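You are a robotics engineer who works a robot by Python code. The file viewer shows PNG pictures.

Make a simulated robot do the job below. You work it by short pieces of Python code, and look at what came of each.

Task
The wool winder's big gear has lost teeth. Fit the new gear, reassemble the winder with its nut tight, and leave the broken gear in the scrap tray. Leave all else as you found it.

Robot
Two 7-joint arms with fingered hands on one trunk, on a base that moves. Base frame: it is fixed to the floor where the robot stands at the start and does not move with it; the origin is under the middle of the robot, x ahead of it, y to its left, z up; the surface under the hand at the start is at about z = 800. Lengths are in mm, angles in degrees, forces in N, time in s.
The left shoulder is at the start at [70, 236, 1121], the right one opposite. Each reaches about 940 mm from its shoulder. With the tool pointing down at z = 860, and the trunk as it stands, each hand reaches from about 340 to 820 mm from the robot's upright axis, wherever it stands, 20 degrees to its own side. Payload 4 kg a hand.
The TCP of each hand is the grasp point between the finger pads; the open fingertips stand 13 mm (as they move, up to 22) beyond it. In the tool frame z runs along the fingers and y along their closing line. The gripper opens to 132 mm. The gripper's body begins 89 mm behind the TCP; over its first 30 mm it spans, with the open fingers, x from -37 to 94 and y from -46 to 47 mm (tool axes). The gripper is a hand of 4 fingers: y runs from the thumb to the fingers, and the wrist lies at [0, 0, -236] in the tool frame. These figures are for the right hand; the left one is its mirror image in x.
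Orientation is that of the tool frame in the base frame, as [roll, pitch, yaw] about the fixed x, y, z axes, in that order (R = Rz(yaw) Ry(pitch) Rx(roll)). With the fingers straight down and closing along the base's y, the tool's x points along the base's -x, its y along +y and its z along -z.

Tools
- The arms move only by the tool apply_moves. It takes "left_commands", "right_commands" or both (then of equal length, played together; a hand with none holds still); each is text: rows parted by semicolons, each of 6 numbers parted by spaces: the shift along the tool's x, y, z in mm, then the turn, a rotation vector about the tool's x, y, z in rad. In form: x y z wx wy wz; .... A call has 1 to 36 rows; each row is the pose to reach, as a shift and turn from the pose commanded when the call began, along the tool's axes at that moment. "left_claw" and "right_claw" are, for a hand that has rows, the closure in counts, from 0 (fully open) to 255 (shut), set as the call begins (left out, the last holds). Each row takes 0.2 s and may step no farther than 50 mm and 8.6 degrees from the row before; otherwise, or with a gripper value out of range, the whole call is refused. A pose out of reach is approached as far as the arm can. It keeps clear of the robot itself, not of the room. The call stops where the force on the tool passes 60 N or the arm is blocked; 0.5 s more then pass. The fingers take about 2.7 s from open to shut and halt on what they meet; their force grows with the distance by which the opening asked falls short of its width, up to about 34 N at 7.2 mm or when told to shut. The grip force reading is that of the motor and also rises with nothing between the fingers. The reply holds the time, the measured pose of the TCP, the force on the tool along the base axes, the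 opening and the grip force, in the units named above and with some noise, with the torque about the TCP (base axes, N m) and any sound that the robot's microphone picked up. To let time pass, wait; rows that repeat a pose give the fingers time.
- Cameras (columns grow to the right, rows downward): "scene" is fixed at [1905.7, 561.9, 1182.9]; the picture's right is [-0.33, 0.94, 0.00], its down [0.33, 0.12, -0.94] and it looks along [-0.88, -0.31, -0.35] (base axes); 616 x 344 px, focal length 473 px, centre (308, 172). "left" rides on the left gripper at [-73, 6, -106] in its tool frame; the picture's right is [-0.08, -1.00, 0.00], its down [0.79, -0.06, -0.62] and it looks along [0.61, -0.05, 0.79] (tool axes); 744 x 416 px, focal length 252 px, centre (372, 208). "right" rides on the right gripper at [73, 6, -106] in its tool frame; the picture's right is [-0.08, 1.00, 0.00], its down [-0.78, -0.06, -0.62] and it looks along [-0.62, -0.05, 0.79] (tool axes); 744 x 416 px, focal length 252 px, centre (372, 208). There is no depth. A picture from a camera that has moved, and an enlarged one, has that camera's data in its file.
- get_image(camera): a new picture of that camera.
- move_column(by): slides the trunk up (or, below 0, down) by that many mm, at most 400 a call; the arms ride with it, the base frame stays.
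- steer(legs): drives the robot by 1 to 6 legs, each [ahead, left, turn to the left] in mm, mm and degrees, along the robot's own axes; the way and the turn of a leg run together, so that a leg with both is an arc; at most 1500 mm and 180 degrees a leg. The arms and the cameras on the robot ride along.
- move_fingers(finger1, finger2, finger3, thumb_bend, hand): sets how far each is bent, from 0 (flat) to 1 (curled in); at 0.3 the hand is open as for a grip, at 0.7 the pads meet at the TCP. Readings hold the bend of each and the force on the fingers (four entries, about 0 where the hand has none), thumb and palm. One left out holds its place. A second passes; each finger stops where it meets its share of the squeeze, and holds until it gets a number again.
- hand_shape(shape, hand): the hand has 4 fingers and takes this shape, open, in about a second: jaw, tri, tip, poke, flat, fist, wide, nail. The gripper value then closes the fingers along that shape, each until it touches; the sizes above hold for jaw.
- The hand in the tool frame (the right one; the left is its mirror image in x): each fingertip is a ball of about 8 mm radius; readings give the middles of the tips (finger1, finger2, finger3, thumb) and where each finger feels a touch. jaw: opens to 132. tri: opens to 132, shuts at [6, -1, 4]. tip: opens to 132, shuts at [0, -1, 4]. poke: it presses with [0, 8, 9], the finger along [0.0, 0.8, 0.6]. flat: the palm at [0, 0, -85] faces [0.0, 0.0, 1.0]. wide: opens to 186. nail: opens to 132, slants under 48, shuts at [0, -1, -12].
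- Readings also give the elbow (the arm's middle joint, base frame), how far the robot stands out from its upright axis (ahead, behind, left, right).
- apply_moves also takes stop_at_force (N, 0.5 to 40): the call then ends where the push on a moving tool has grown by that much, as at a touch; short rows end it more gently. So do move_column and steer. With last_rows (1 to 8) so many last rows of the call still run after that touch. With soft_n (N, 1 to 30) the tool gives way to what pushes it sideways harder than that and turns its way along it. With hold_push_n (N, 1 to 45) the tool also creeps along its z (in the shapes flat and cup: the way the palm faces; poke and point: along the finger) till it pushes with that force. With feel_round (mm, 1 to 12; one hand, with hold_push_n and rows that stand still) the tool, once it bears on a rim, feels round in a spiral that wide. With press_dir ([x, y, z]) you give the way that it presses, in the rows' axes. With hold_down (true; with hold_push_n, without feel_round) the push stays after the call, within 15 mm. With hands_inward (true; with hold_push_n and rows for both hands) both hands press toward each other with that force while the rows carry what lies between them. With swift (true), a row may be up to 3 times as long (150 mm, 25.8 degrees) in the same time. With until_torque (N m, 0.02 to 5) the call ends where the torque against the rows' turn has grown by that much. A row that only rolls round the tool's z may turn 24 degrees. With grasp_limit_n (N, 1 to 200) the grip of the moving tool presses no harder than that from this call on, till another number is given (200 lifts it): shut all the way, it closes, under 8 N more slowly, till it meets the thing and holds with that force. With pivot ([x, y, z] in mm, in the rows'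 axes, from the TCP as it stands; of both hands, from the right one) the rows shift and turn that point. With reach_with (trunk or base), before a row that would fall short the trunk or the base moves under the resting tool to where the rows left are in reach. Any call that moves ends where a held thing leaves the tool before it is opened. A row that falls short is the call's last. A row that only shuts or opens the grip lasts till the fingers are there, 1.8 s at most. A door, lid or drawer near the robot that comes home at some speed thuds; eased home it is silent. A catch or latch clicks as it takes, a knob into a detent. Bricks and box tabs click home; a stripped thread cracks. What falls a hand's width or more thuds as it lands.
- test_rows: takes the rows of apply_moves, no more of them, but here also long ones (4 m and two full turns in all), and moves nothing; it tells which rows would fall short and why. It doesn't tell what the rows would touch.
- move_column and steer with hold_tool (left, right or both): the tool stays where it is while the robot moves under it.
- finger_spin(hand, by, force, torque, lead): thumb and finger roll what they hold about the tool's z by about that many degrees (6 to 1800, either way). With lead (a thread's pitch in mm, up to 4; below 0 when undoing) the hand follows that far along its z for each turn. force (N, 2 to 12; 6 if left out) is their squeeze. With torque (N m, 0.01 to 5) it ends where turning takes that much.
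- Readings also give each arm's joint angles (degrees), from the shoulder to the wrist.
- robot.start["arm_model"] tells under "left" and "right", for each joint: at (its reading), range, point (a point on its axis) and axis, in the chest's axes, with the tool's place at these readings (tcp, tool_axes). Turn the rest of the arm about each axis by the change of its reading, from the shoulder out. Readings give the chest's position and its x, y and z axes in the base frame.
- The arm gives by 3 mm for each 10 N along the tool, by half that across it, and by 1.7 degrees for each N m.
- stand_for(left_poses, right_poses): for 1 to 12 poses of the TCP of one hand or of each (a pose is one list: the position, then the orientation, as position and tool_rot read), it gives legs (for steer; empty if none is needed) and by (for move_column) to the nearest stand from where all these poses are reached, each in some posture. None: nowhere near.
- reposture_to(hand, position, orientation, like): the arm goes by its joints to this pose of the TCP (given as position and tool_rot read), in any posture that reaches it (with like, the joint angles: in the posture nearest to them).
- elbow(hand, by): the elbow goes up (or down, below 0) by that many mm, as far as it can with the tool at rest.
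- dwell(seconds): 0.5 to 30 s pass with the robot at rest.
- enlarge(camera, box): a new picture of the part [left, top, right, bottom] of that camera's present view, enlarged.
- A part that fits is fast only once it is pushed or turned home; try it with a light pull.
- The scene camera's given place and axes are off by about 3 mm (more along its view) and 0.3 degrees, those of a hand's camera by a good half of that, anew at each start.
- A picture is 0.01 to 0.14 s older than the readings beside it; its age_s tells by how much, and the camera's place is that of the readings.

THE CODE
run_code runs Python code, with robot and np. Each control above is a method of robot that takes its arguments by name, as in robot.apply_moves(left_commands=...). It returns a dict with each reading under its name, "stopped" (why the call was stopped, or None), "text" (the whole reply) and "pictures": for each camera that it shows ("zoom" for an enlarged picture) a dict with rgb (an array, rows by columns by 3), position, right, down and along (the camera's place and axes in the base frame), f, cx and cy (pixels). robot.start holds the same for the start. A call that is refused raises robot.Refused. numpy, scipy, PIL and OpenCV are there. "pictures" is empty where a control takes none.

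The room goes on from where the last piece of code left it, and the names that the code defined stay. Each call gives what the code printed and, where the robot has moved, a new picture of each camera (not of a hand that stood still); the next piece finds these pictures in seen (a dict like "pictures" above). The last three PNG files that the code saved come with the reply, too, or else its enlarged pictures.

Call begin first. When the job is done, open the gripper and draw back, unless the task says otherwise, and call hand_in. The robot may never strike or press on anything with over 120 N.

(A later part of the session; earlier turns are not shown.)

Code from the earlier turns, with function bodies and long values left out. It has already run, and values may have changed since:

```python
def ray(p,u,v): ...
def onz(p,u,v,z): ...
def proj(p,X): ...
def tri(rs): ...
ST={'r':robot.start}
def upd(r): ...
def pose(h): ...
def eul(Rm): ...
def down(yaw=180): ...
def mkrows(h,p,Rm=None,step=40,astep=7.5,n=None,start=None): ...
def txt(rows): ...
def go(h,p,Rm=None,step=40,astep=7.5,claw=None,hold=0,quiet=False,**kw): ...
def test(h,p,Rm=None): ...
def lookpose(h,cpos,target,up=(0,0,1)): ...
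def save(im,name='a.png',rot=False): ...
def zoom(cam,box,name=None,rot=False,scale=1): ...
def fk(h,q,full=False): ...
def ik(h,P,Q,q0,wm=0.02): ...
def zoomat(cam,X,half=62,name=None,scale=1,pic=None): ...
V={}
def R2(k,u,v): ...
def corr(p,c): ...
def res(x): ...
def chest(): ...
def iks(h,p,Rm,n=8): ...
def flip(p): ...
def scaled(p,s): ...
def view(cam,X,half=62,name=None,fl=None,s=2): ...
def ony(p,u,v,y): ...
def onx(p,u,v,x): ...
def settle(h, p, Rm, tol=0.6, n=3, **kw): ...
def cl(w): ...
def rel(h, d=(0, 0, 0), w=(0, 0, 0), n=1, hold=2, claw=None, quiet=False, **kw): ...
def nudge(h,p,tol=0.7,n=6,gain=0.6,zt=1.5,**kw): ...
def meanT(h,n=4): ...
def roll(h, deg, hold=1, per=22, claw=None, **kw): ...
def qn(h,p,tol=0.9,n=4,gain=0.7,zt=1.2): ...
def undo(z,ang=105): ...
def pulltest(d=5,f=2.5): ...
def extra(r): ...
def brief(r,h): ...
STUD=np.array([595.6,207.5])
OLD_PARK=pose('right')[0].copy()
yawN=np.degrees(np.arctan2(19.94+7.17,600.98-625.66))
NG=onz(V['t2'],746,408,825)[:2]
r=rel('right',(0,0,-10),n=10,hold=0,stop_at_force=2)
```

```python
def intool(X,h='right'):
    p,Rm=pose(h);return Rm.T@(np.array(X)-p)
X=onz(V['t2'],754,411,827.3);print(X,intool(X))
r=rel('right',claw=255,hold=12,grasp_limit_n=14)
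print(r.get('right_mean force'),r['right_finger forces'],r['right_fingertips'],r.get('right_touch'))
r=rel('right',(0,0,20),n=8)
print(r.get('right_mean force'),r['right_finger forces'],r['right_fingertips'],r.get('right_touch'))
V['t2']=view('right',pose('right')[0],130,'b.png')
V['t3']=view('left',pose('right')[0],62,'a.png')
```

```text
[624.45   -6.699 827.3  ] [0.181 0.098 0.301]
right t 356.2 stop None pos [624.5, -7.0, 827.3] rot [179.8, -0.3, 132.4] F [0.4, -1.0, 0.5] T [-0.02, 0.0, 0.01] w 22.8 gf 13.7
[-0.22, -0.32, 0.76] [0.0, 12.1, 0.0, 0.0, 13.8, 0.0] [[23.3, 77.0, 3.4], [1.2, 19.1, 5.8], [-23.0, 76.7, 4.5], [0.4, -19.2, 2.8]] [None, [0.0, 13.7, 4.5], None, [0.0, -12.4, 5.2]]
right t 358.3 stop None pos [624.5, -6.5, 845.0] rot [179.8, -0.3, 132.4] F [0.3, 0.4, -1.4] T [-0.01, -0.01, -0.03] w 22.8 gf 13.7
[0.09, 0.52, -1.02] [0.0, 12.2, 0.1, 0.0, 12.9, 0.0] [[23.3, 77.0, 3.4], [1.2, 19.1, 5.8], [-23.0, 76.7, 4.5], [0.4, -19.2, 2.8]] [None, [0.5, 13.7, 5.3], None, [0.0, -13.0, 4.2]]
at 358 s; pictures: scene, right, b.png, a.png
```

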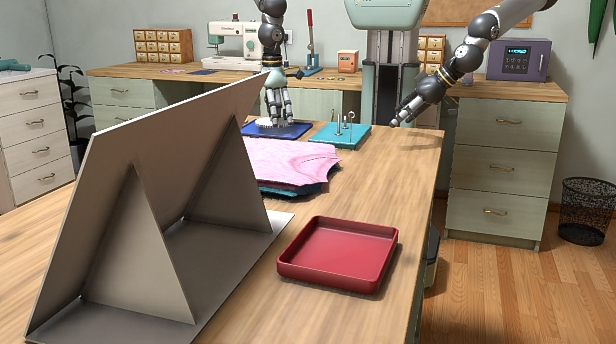

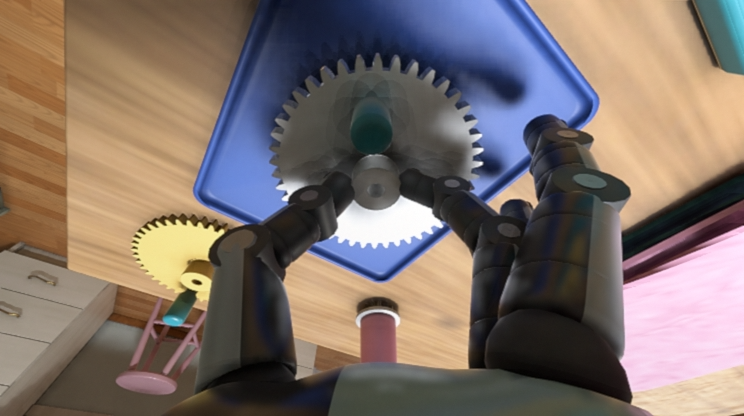

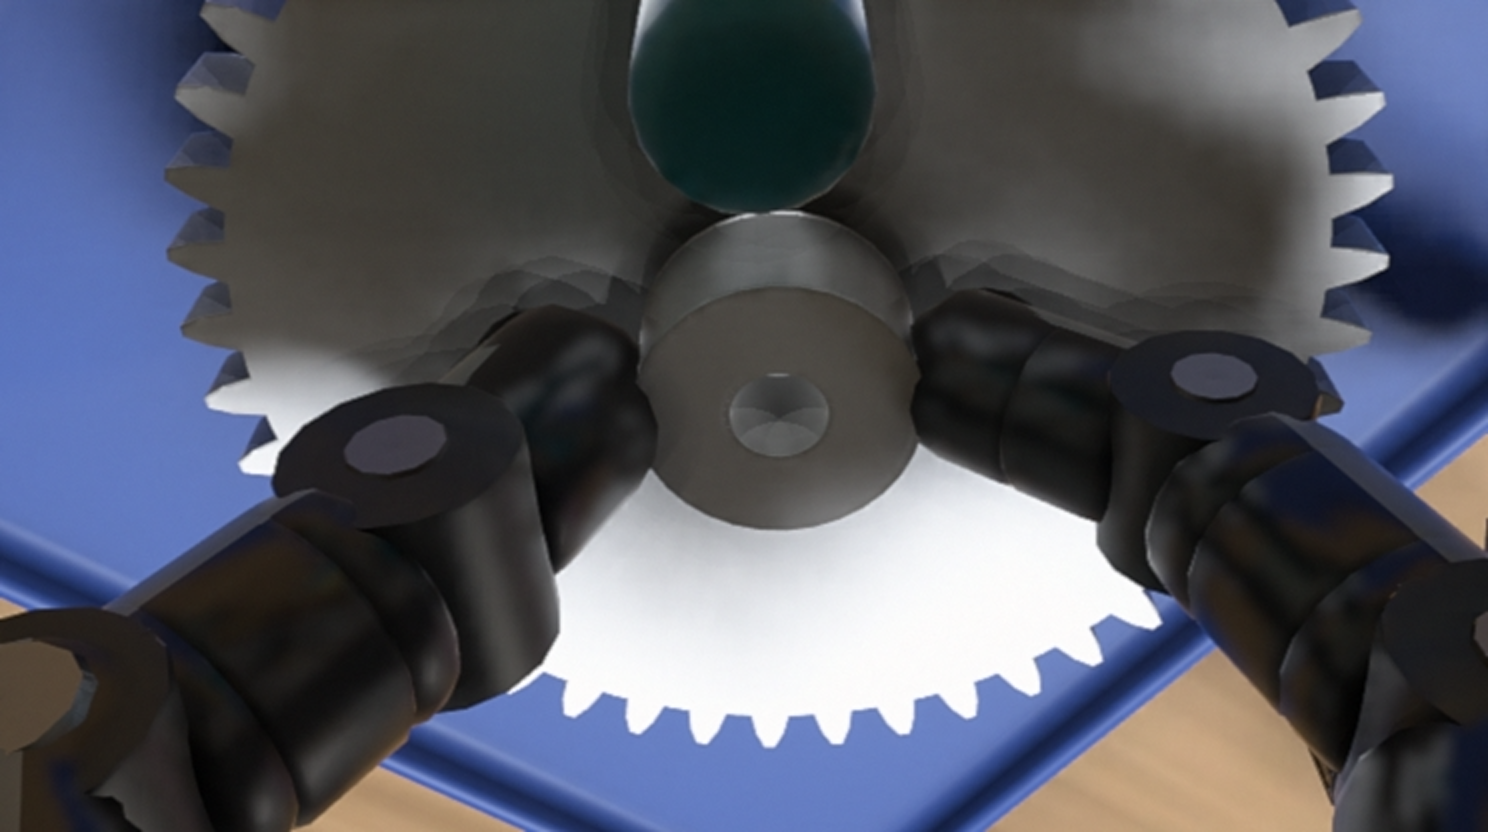

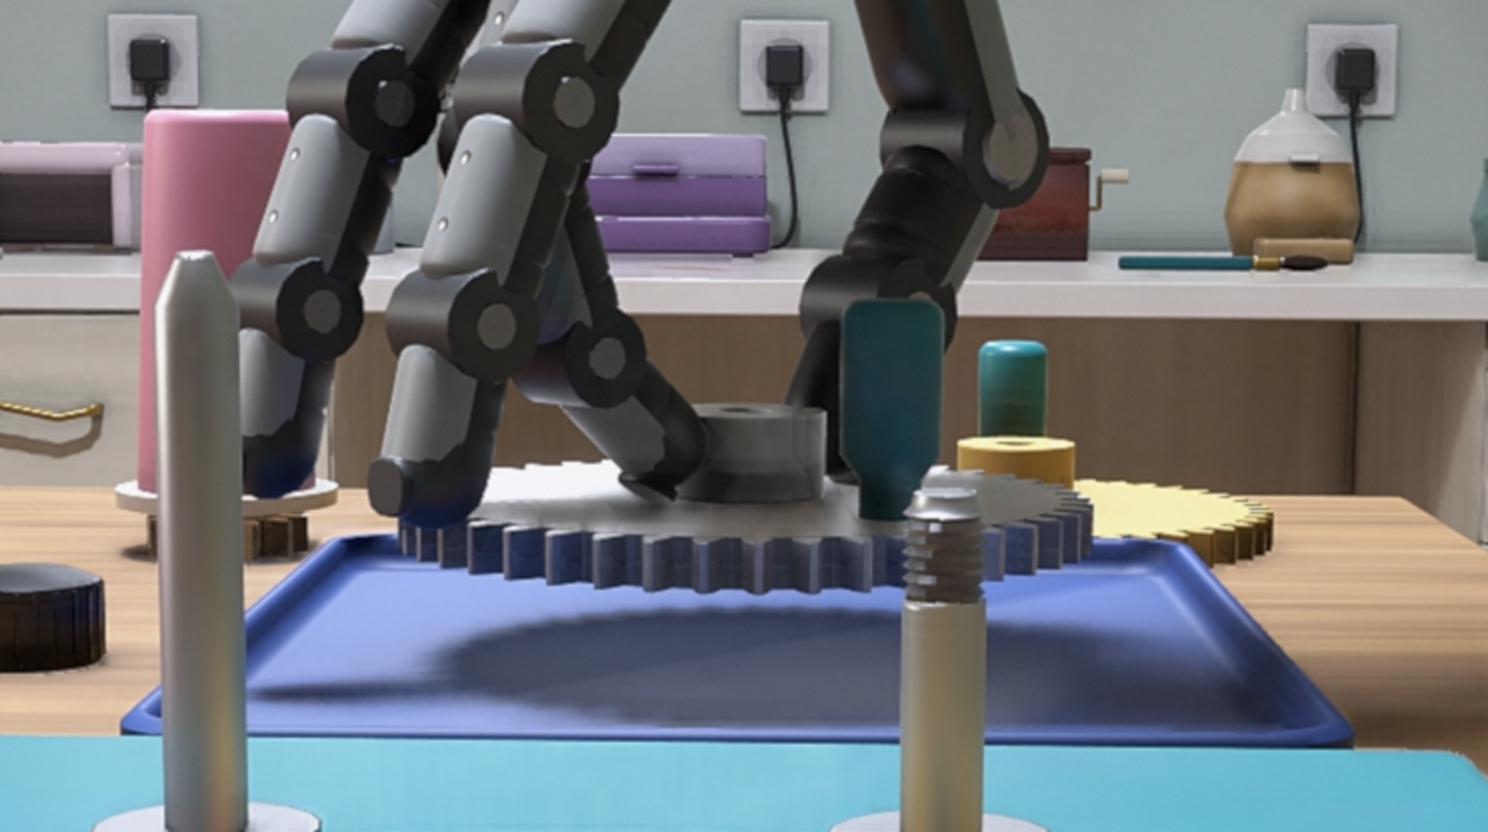

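```python
r=rel('right',(0,0,80),n=6)
r=go('right',[600,100,925],down(-135),step=20,astep=6)
r=go('right',[*STUD,925],down(-42),step=20,astep=6,hold=2)
r=go('right',[*STUD,892],down(-42),step=8,hold=2)
qn('right',[*STUD,890],tol=0.6,n=6);brief(ST['r'],'right')
V['t2']=view('right',pose('right')[0],130,'b.png')
V['t3']=view('left',[*STUD,862],62,'a.png')
```

```text
right t 360.0 stop None pos [624.6, -6.1, 926.9] rot [179.9, -0.2, 132.4] F [0.2, -0.1, -0.9] T [0.01, -0.03, 0.0] w 22.8 gf 14.1
right t 363.7 stop None pos [599.3, 98.3, 922.7] rot [180.0, -0.1, -135.0] F [0.3, 0.4, -1.2] T [0.02, -0.03, -0.01] w 22.8 gf 13.9
right t 367.5 stop None pos [596.9, 207.6, 926.8] rot [-179.7, 0.1, -42.1] F [-0.1, 0.2, 0.5] T [0.01, -0.03, -0.04] w 22.8 gf 13.7
right t 369.2 stop None pos [595.5, 206.5, 893.0] rot [179.9, -0.5, -42.0] F [-0.3, -0.7, -1.9] T [0.01, -0.01, 0.01] w 22.8 gf 13.8
right t 370.4 stop None pos [595.7, 207.6, 890.1] rot [179.9, -0.4, -42.0] F [0.3, -0.7, -0.2] T [0.02, 0.01, -0.02] w 22.8 gf 13.7
at 370 s; pictures: scene, right, b.png, a.png
```

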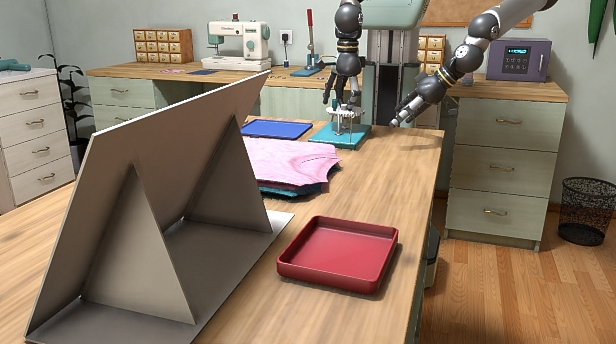

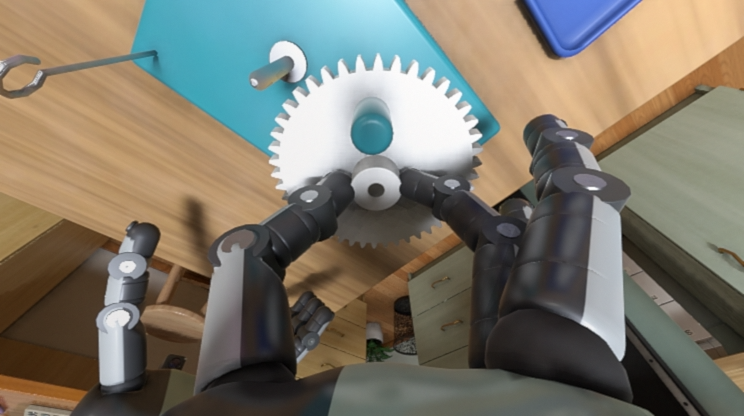

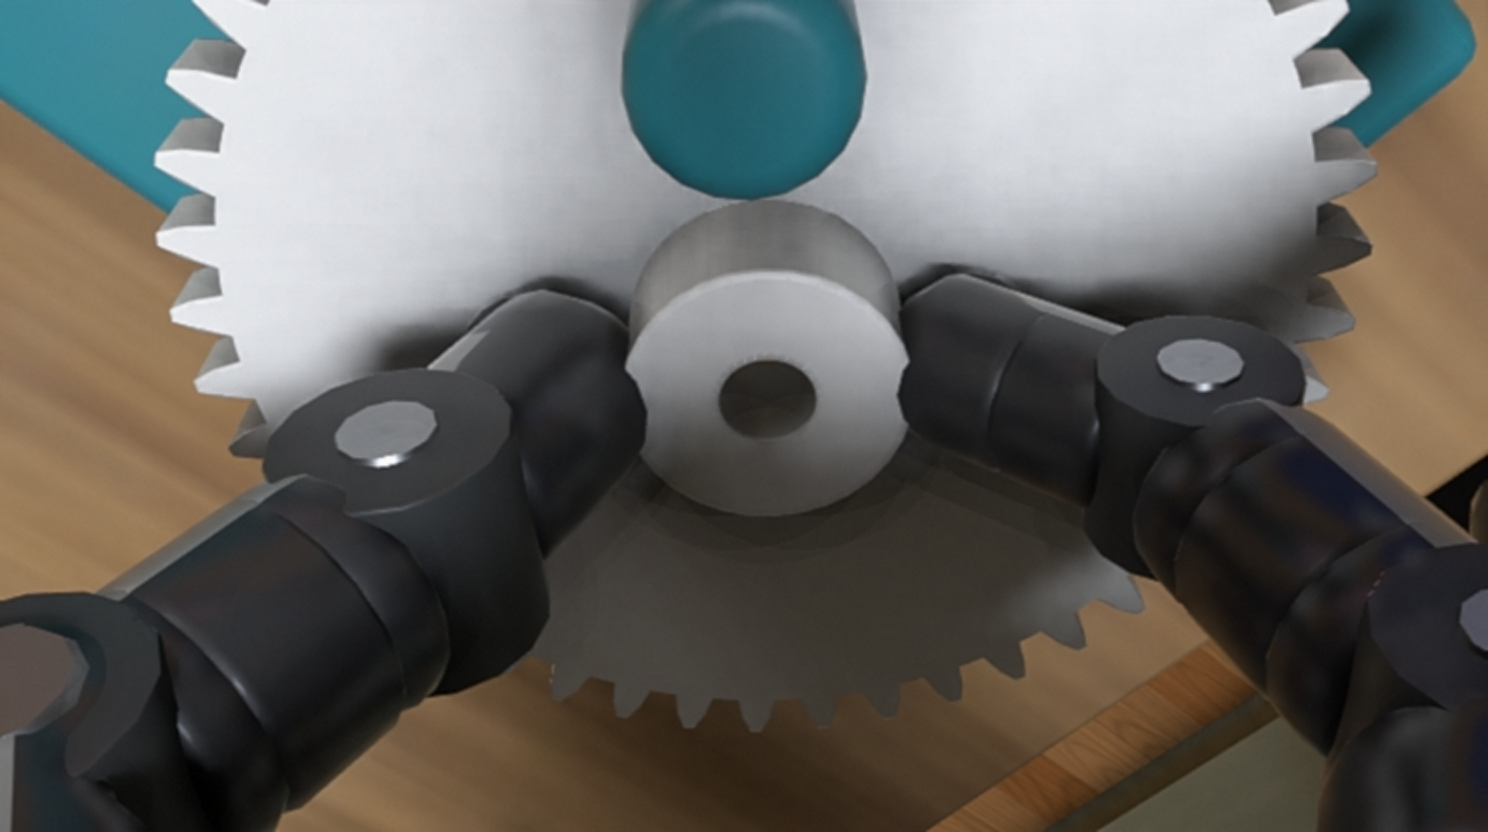

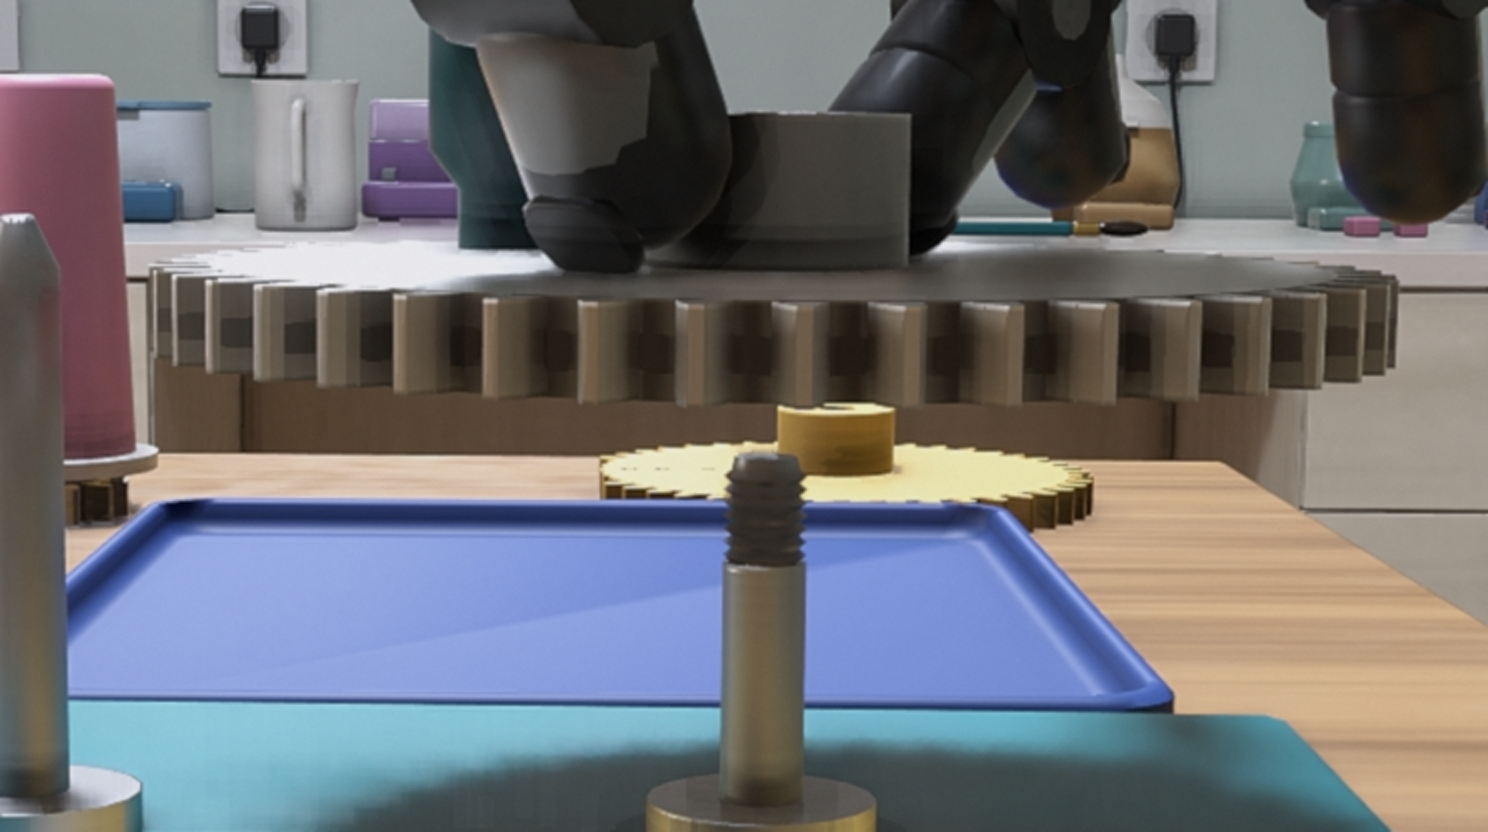

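```python
r=rel('right',(0.3,0,-7),n=7,hold=1,stop_at_force=3)
qn('right',[596.0,207.6,882],tol=0.5,n=6);brief(ST['r'],'right')
r=rel('right',(0,0,-10),n=10,hold=1,stop_at_force=3)
V['t3']=view('left',[*STUD,850],62,'a.png')
```

```text
right t 372.2 stop None pos [596.5, 208.1, 882.5] rot [179.9, -0.4, -42.0] F [0.5, -0.4, -0.1] T [0.01, -0.03, -0.01] w 22.8 gf 13.9
right t 372.7 stop None pos [596.3, 208.0, 883.1] rot [179.9, -0.4, -42.0] F [1.0, 0.4, -0.6] T [0.02, -0.01, 0.0] w 22.8 gf 13.8
right t 375.1 stop None pos [595.1, 207.5, 872.3] rot [179.9, -0.5, -42.0] F [0.1, 0.6, -0.4] T [0.0, 0.0, 0.02] w 22.0 gf 14.4
at 375 s; pictures: scene, right, a.png
```

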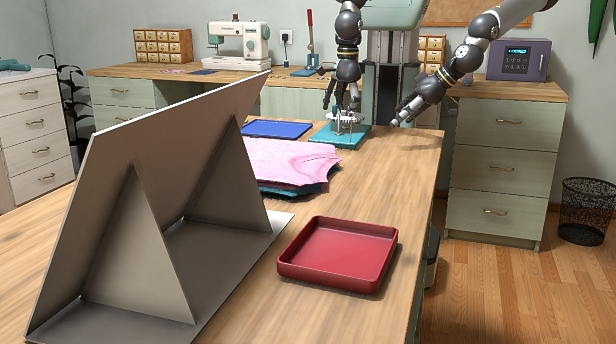

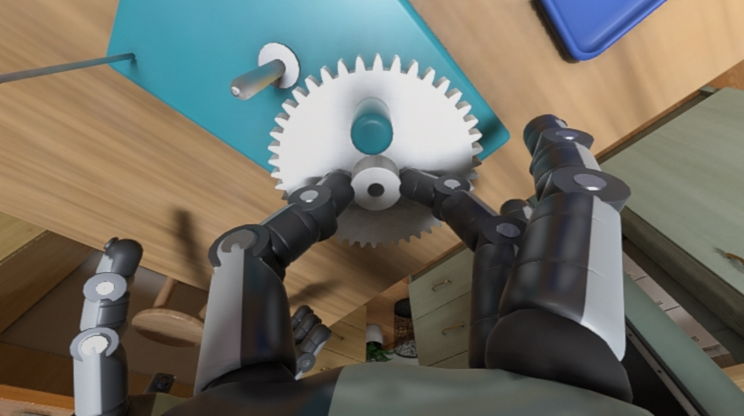

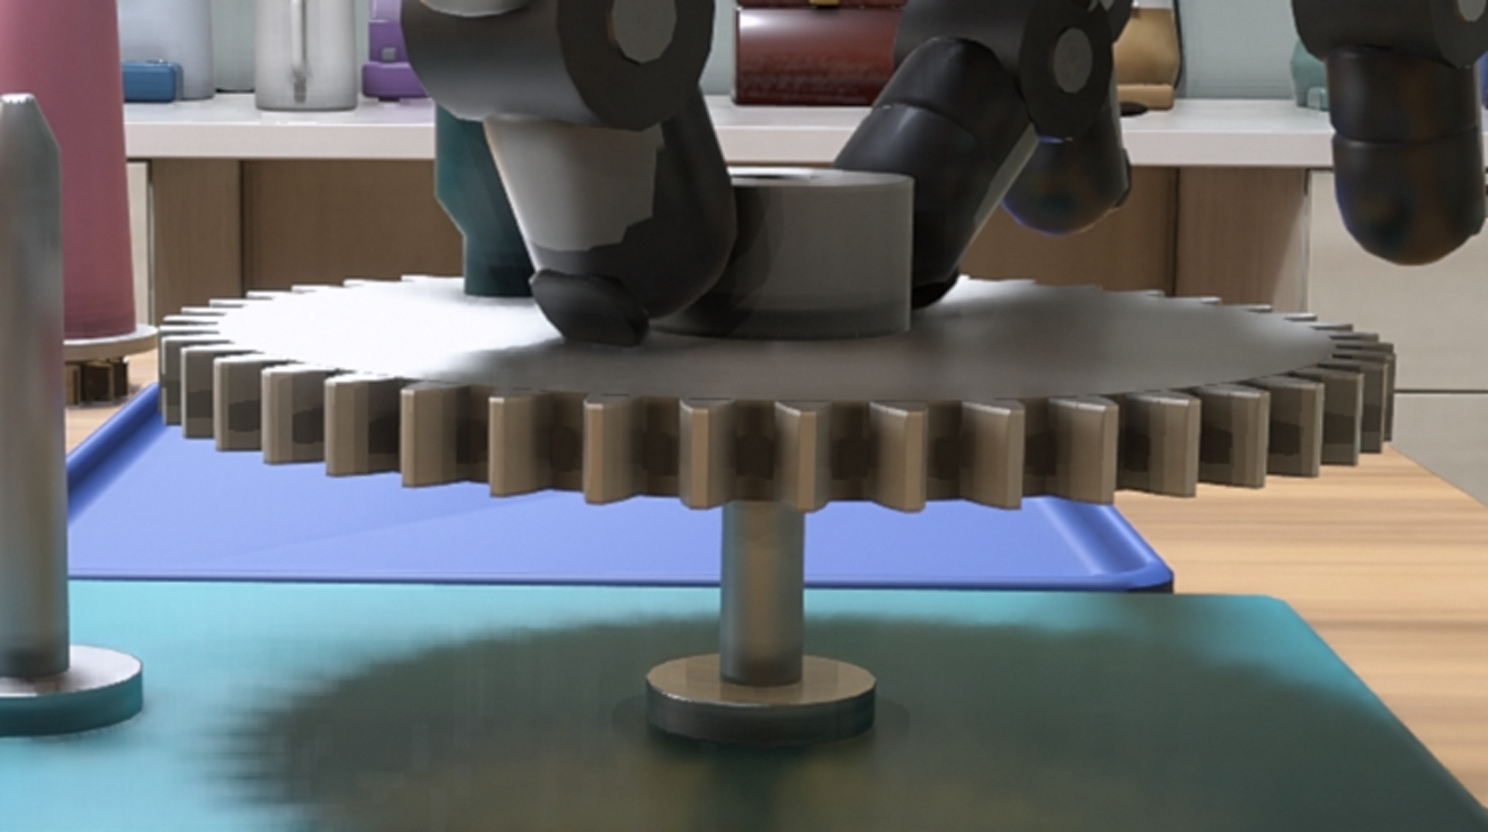

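```python
r=rel('right',(0.4,0,-29),n=20,hold=1,stop_at_force=4)
r=upd(robot.dwell(seconds=0.5));print(r['right_mean force'])
V['t3']=view('left',[*STUD,850],62,'a.png')
```

```text
right t 379.8 stop stopped in row 21 (right hand): the force on the tool changed by as much as was asked; the commanded pose now lies on the row's line, as far along as the tool got pos [596.9, 208.6, 846.5] rot [179.9, -0.4, -42.0] F [-1.1, 0.8, 0.5] T [-0.02, 0.02, -0.01] w 22.7 gf 14.3
[-0.51, 0.19, 0.53]
at 380 s; pictures: scene, right, a.png
```

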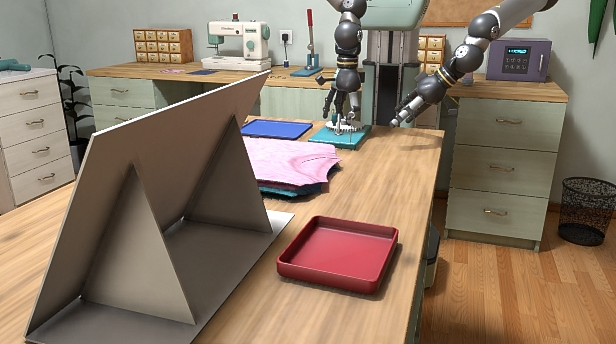

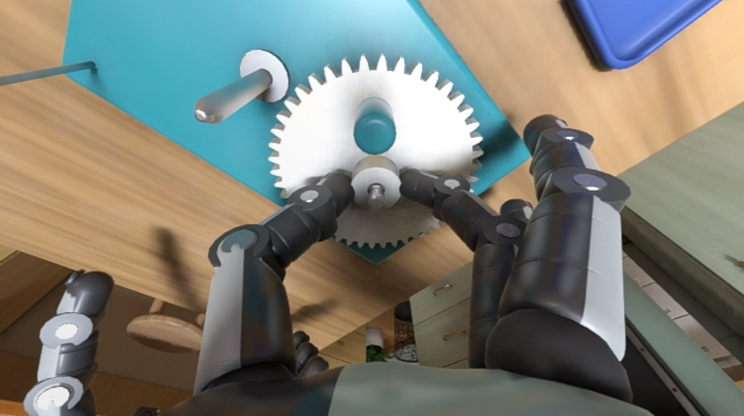

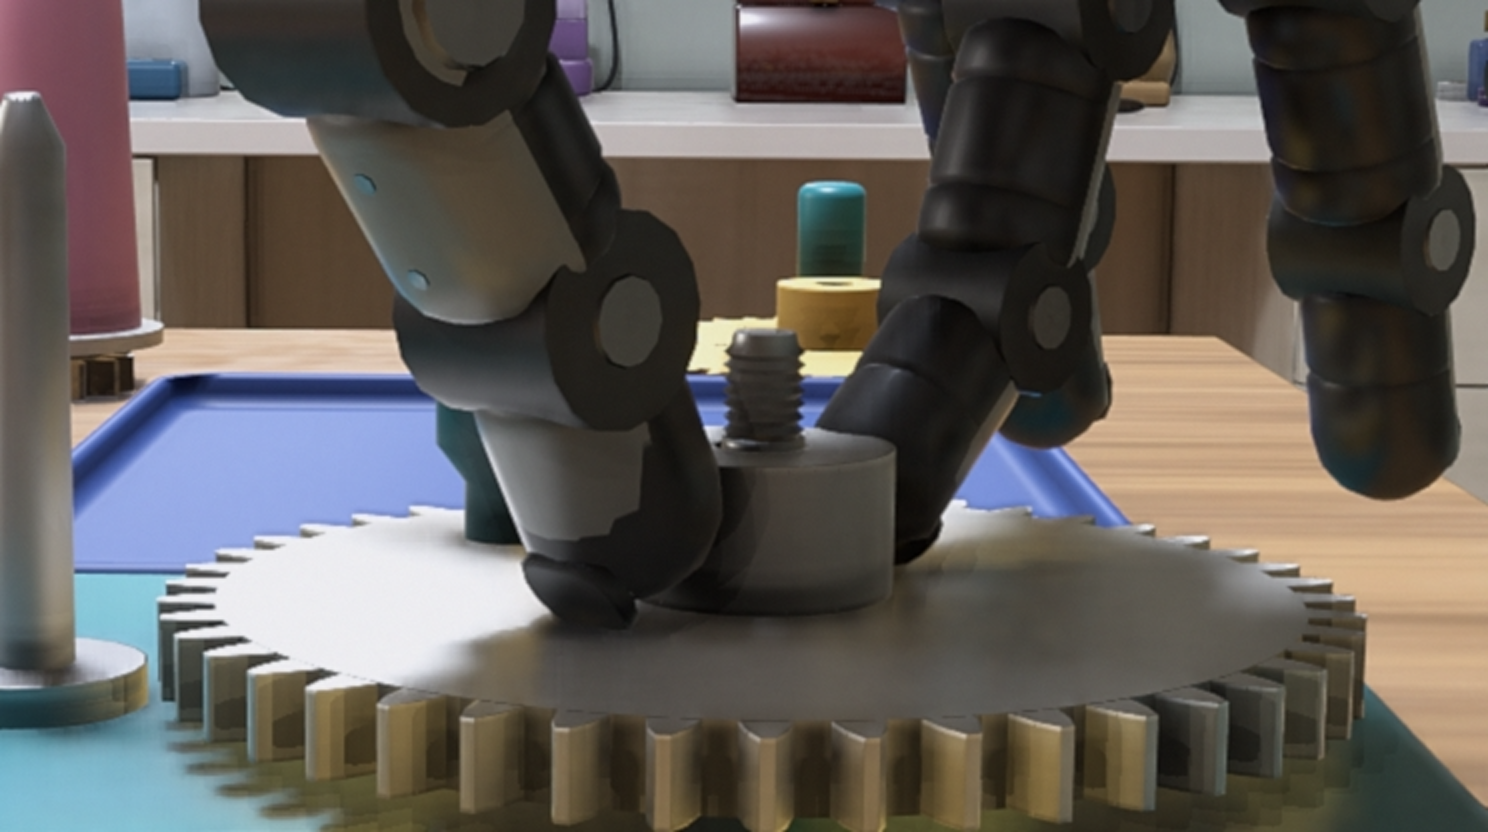

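```python
r=rel('right',claw=cl(40),hold=5)
r=rel('right',(0,0,40),n=6)
V['stud']=view('right',[*STUD,850],110,'c.png')
r=rel('right',(0,0,40),n=2)
r=go('right',[640,90,925],down(-135),step=30)
r=go('right',[725,-10,890],down(180),step=25)
r=go('right',[748.7,-12,845],down(180),step=12,hold=2)
V['t2']=view('right',[748.7,-12,810],90,'b.png')
```

```text
right t 382.6 stop None pos [597.0, 208.6, 846.6] rot [179.9, -0.4, -42.0] F [-0.2, 0.0, 0.1] T [-0.02, -0.01, -0.01] w 40.7 gf 0.0
right t 384.3 stop None pos [594.6, 208.3, 884.5] rot [179.9, -0.4, -42.0] F [-0.9, 0.1, -0.3] T [-0.04, 0.01, 0.06] w 40.7 gf 0.1
right t 385.3 stop None pos [595.7, 207.7, 925.3] rot [179.9, -0.5, -42.0] F [0.0, -0.5, -0.6] T [0.0, 0.02, -0.02] w 40.7 gf 0.1
right t 388.3 stop None pos [639.8, 89.8, 924.5] rot [179.7, 0.0, -135.3] F [-0.3, 0.1, -0.1] T [-0.02, -0.03, 0.01] w 40.7 gf 0.1
right t 390.8 stop None pos [726.0, -9.5, 892.6] rot [-179.7, 0.2, -179.7] F [0.1, -0.1, -0.7] T [0.0, -0.01, 0.0] w 40.6 gf 0.0
right t 393.1 stop None pos [748.6, -12.5, 843.8] rot [179.6, 0.1, 179.9] F [-0.3, 0.1, 0.6] T [0.02, 0.03, 0.03] w 40.6 gf 0.1
at 393 s; pictures: scene, right, c.png, b.png
```

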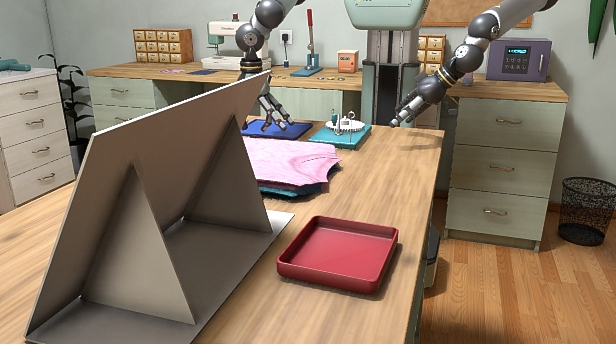

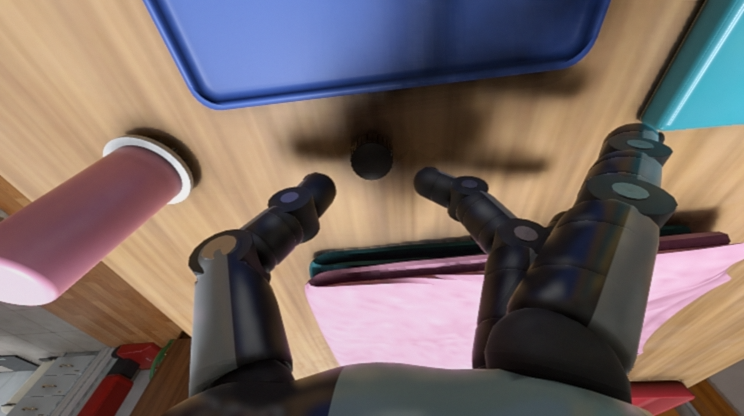

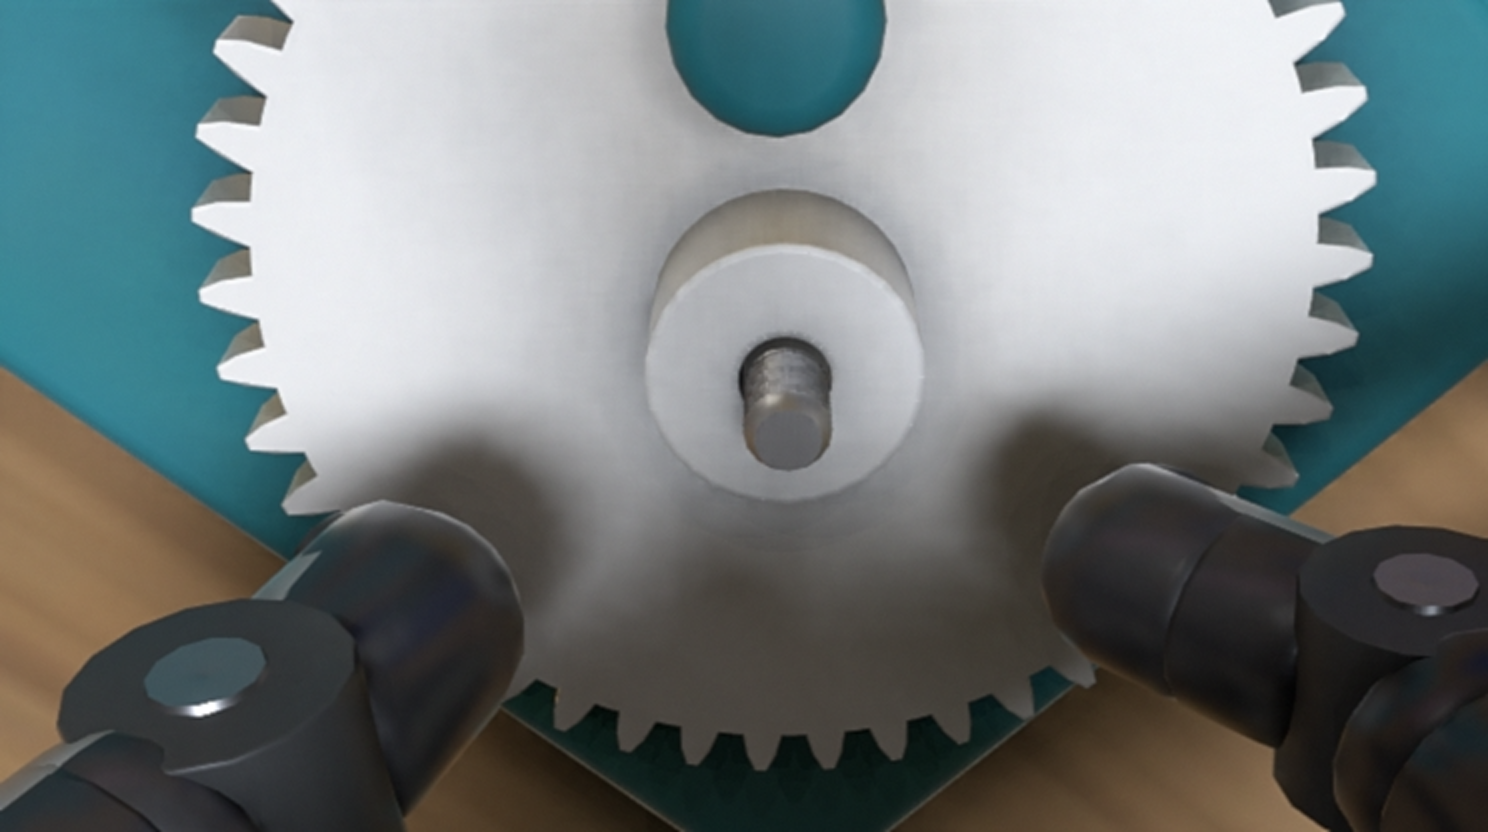

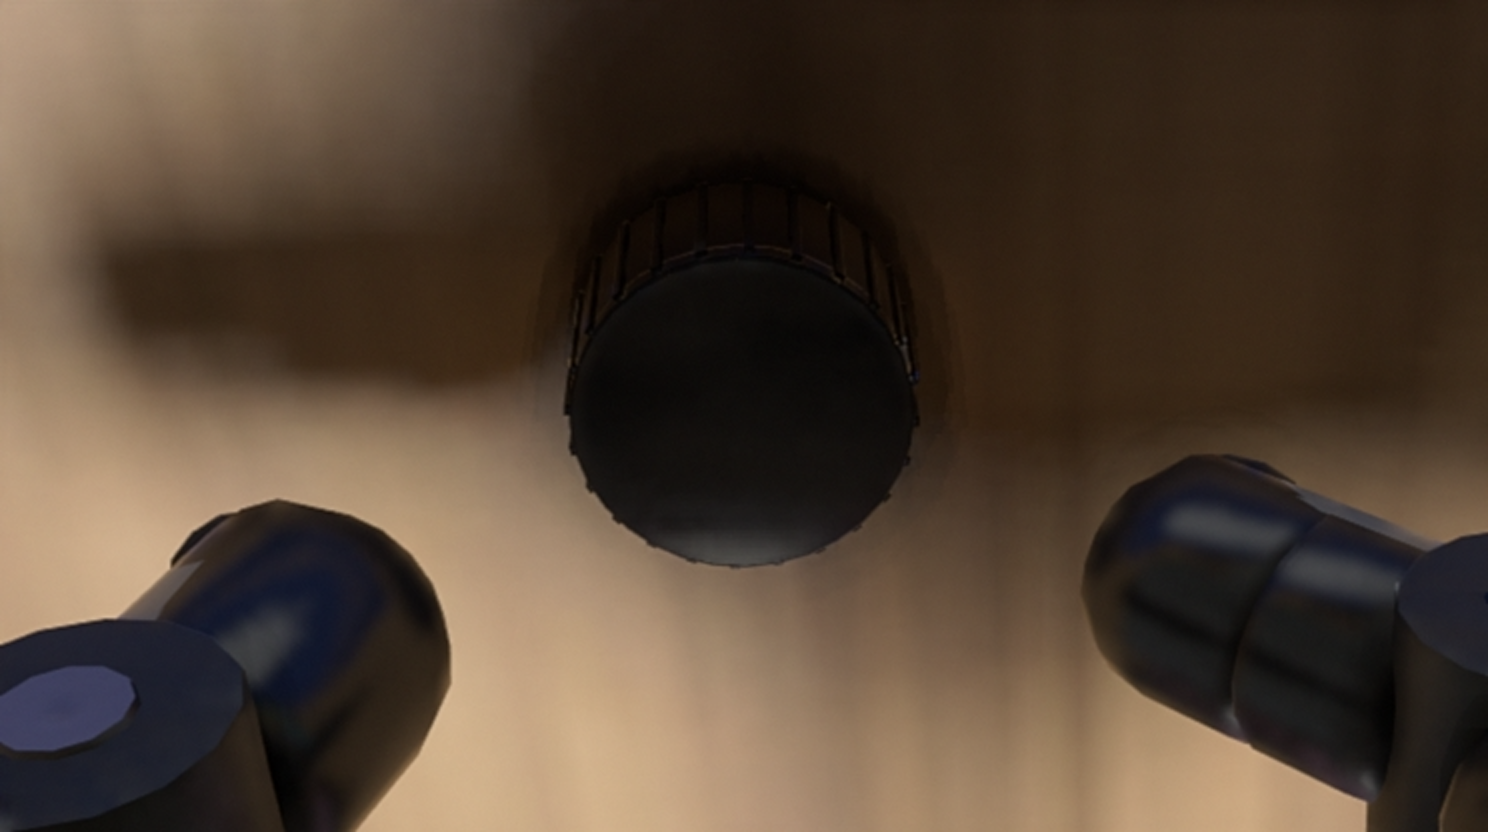

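```python
print('stud',onz(V['stud'],788,440,857),onz(V['stud'],784,373,846))
NP=onz(V['t2'],742,416,814.5)[:2];print(NP)
r=go('right',[*NP,822],down(180),step=8,hold=1,stop_at_force=3)
qn('right',[*NP,819],tol=0.6,n=6)
r=rel('right',(0,0,-8),n=8,hold=0,stop_at_force=2)
V['t2']=view('right',[*NP,810],90,'b.png')
```

```text
stud [593.345 205.26  857.   ] [594.329 204.557 846.   ]
[747.325 -12.654]
right t 394.8 stop None pos [747.5, -13.2, 821.2] rot [-179.7, -0.1, 179.9] F [-0.2, -0.2, -0.3] T [-0.01, -0.04, -0.01] w 40.6 gf 0.1
right t 398.7 stop stopped in row 7 (right hand): the force on the tool changed by as much as was asked; the commanded pose now lies on the row's line, as far along as the tool got pos [747.4, -12.7, 814.1] rot [-179.8, 0.0, 179.9] F [-0.4, 0.9, 2.1] T [0.05, 0.01, -0.01] w 39.3 gf 0.1
at 399 s; pictures: scene, right, b.png
```

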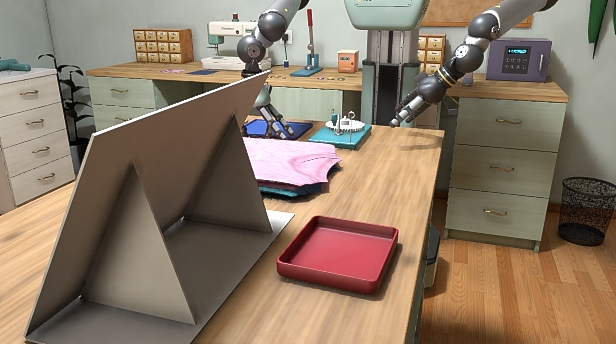

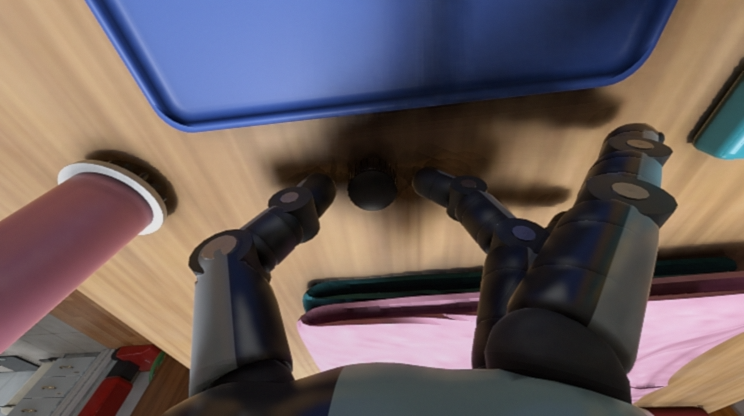

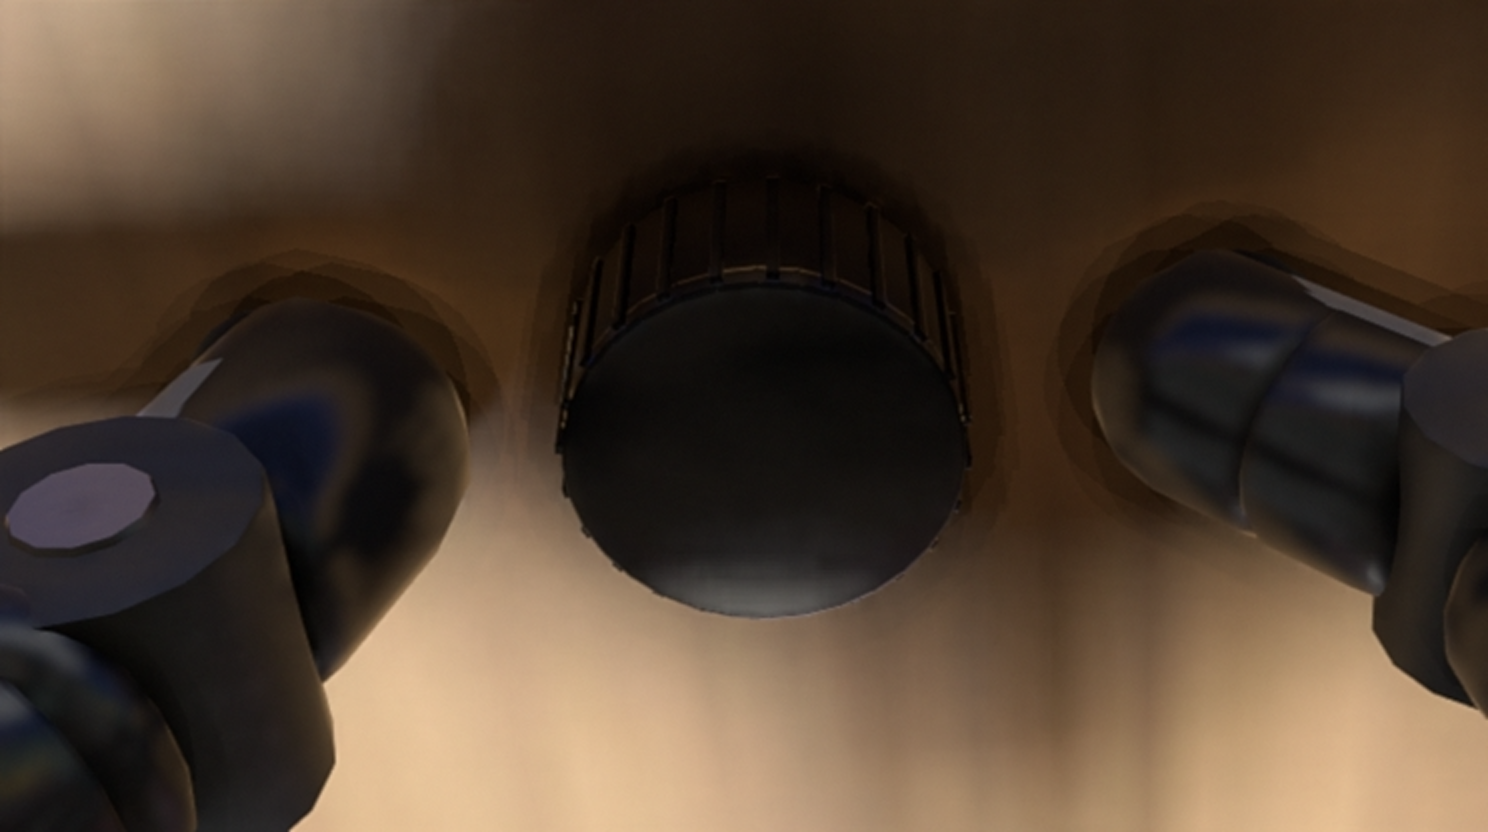

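```python
X=onz(V['t2'],765,455,814.3);print(X,intool(X))
r=rel('right',claw=255,hold=10,grasp_limit_n=8)
print(r.get('right_mean force'),r['right_finger forces'],r['right_fingertips'],r.get('right_touch'))
r=rel('right',(0,0,24),n=4)
print(r.get('right_mean force'),r['right_finger forces'],r['right_fingertips'],r.get('right_touch'))
V['t2']=view('right',pose('right')[0],90,'b.png')
```

```text
[748.337 -12.182 814.3  ] [-0.936  0.519 -0.202]
right t 402.0 stop None pos [747.3, -13.0, 813.6] rot [-179.7, -0.1, 179.9] F [0.2, -0.2, 1.3] T [0.02, -0.01, -0.03] w 21.0 gf 8.5
[0.02, 0.0, 1.72] [0.0, 8.6, 0.0, 0.1, 7.4, 0.1] [[22.9, 88.1, -1.2], [0.9, 17.7, 4.8], [-23.6, 78.8, 2.7], [-0.9, -19.4, 2.9]] [None, [0.6, 13.5, 5.4], None, [-0.9, -12.3, 1.8]]
right t 403.3 stop None pos [746.9, -11.9, 838.2] rot [-179.7, -0.1, 179.9] F [-0.6, 0.2, -0.4] T [0.03, 0.02, 0.02] w 20.7 gf 8.1
[-0.49, -0.14, 0.03] [0.0, 6.9, 0.1, 0.0, 6.8, 0.0] [[22.9, 88.1, -1.2], [0.9, 17.7, 4.8], [-23.2, 77.8, 3.2], [-0.9, -19.4, 2.9]] [None, [1.4, 13.0, 4.5], None, [0.2, -11.7, 1.7]]
at 403 s; pictures: scene, right, b.png
```

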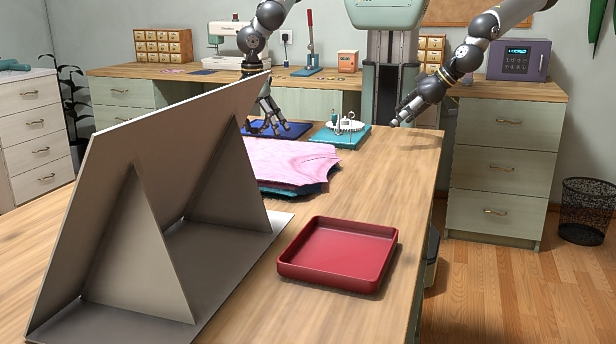

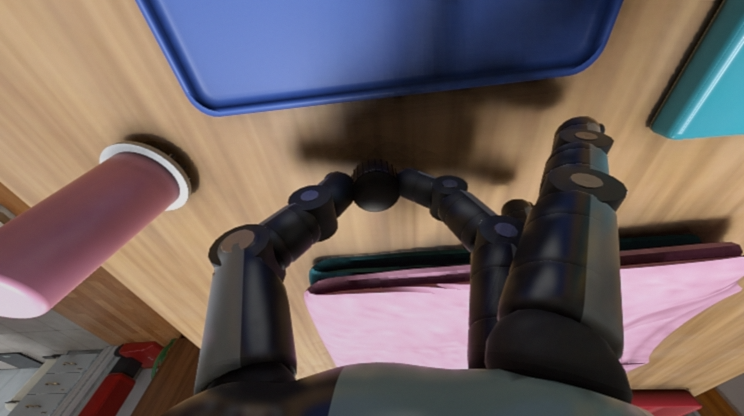

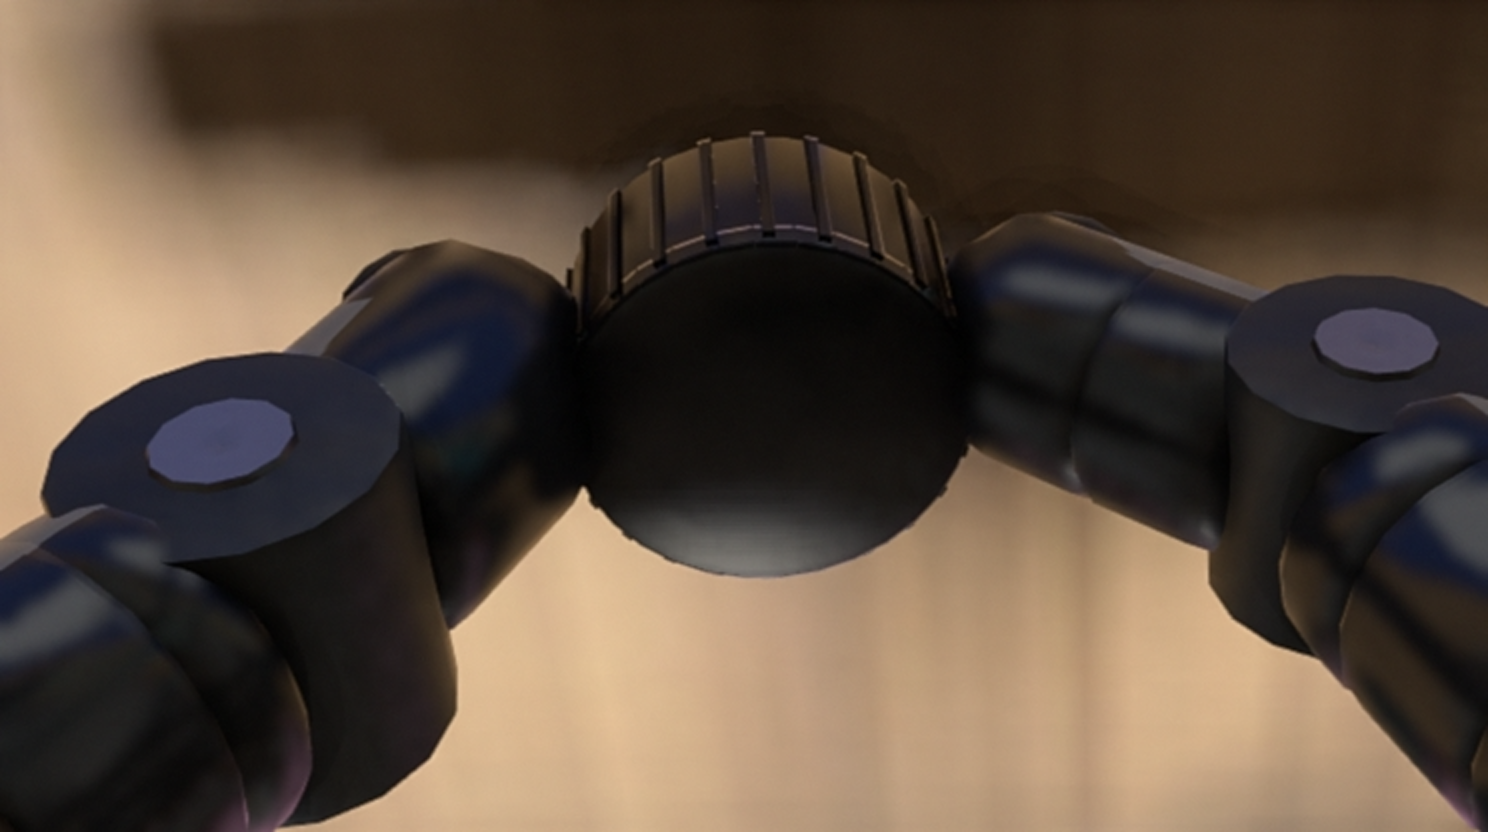

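```python
r=go('right',[720,0,890],down(180),step=20)
r=go('right',[620,120,920],down(-135),step=25)
r=go('right',[*STUD,915],down(-90),step=25,hold=2)
r=go('right',[*STUD,890],down(-90),step=10,hold=2)
V['t3']=view('left',[*STUD,868],62,'a.png')
r=roll('right',90,per=12);brief(r,'right')
V['t4']=view('left',[*STUD,868],62,'b.png')
```

```text
right t 405.1 stop None pos [720.3, -1.1, 889.9] rot [180.0, 0.1, 179.9] F [0.0, -0.8, -1.0] T [-0.04, -0.01, 0.04] w 20.7 gf 7.9
right t 407.0 stop None pos [618.2, 119.8, 919.1] rot [179.6, -0.1, -134.9] F [-0.2, 0.0, -0.1] T [0.04, -0.01, 0.0] w 20.7 gf 8.1
right t 409.4 stop None pos [596.6, 207.3, 918.3] rot [-179.5, 0.0, -89.8] F [0.2, 0.2, -0.7] T [0.02, 0.03, 0.01] w 20.7 gf 8.4
right t 410.7 stop None pos [595.5, 206.5, 886.1] rot [180.0, -0.2, -89.8] F [0.3, -0.1, -0.1] T [0.01, 0.0, -0.01] w 20.7 gf 8.2
right t 412.9 stop None pos [596.4, 207.1, 887.3] rot [179.7, 0.2, 0.1] F [-0.1, -0.5, -0.1] T [-0.01, -0.03, -0.01] w 20.7 gf 8.2
at 413 s; pictures: scene, right, a.png, b.png
```

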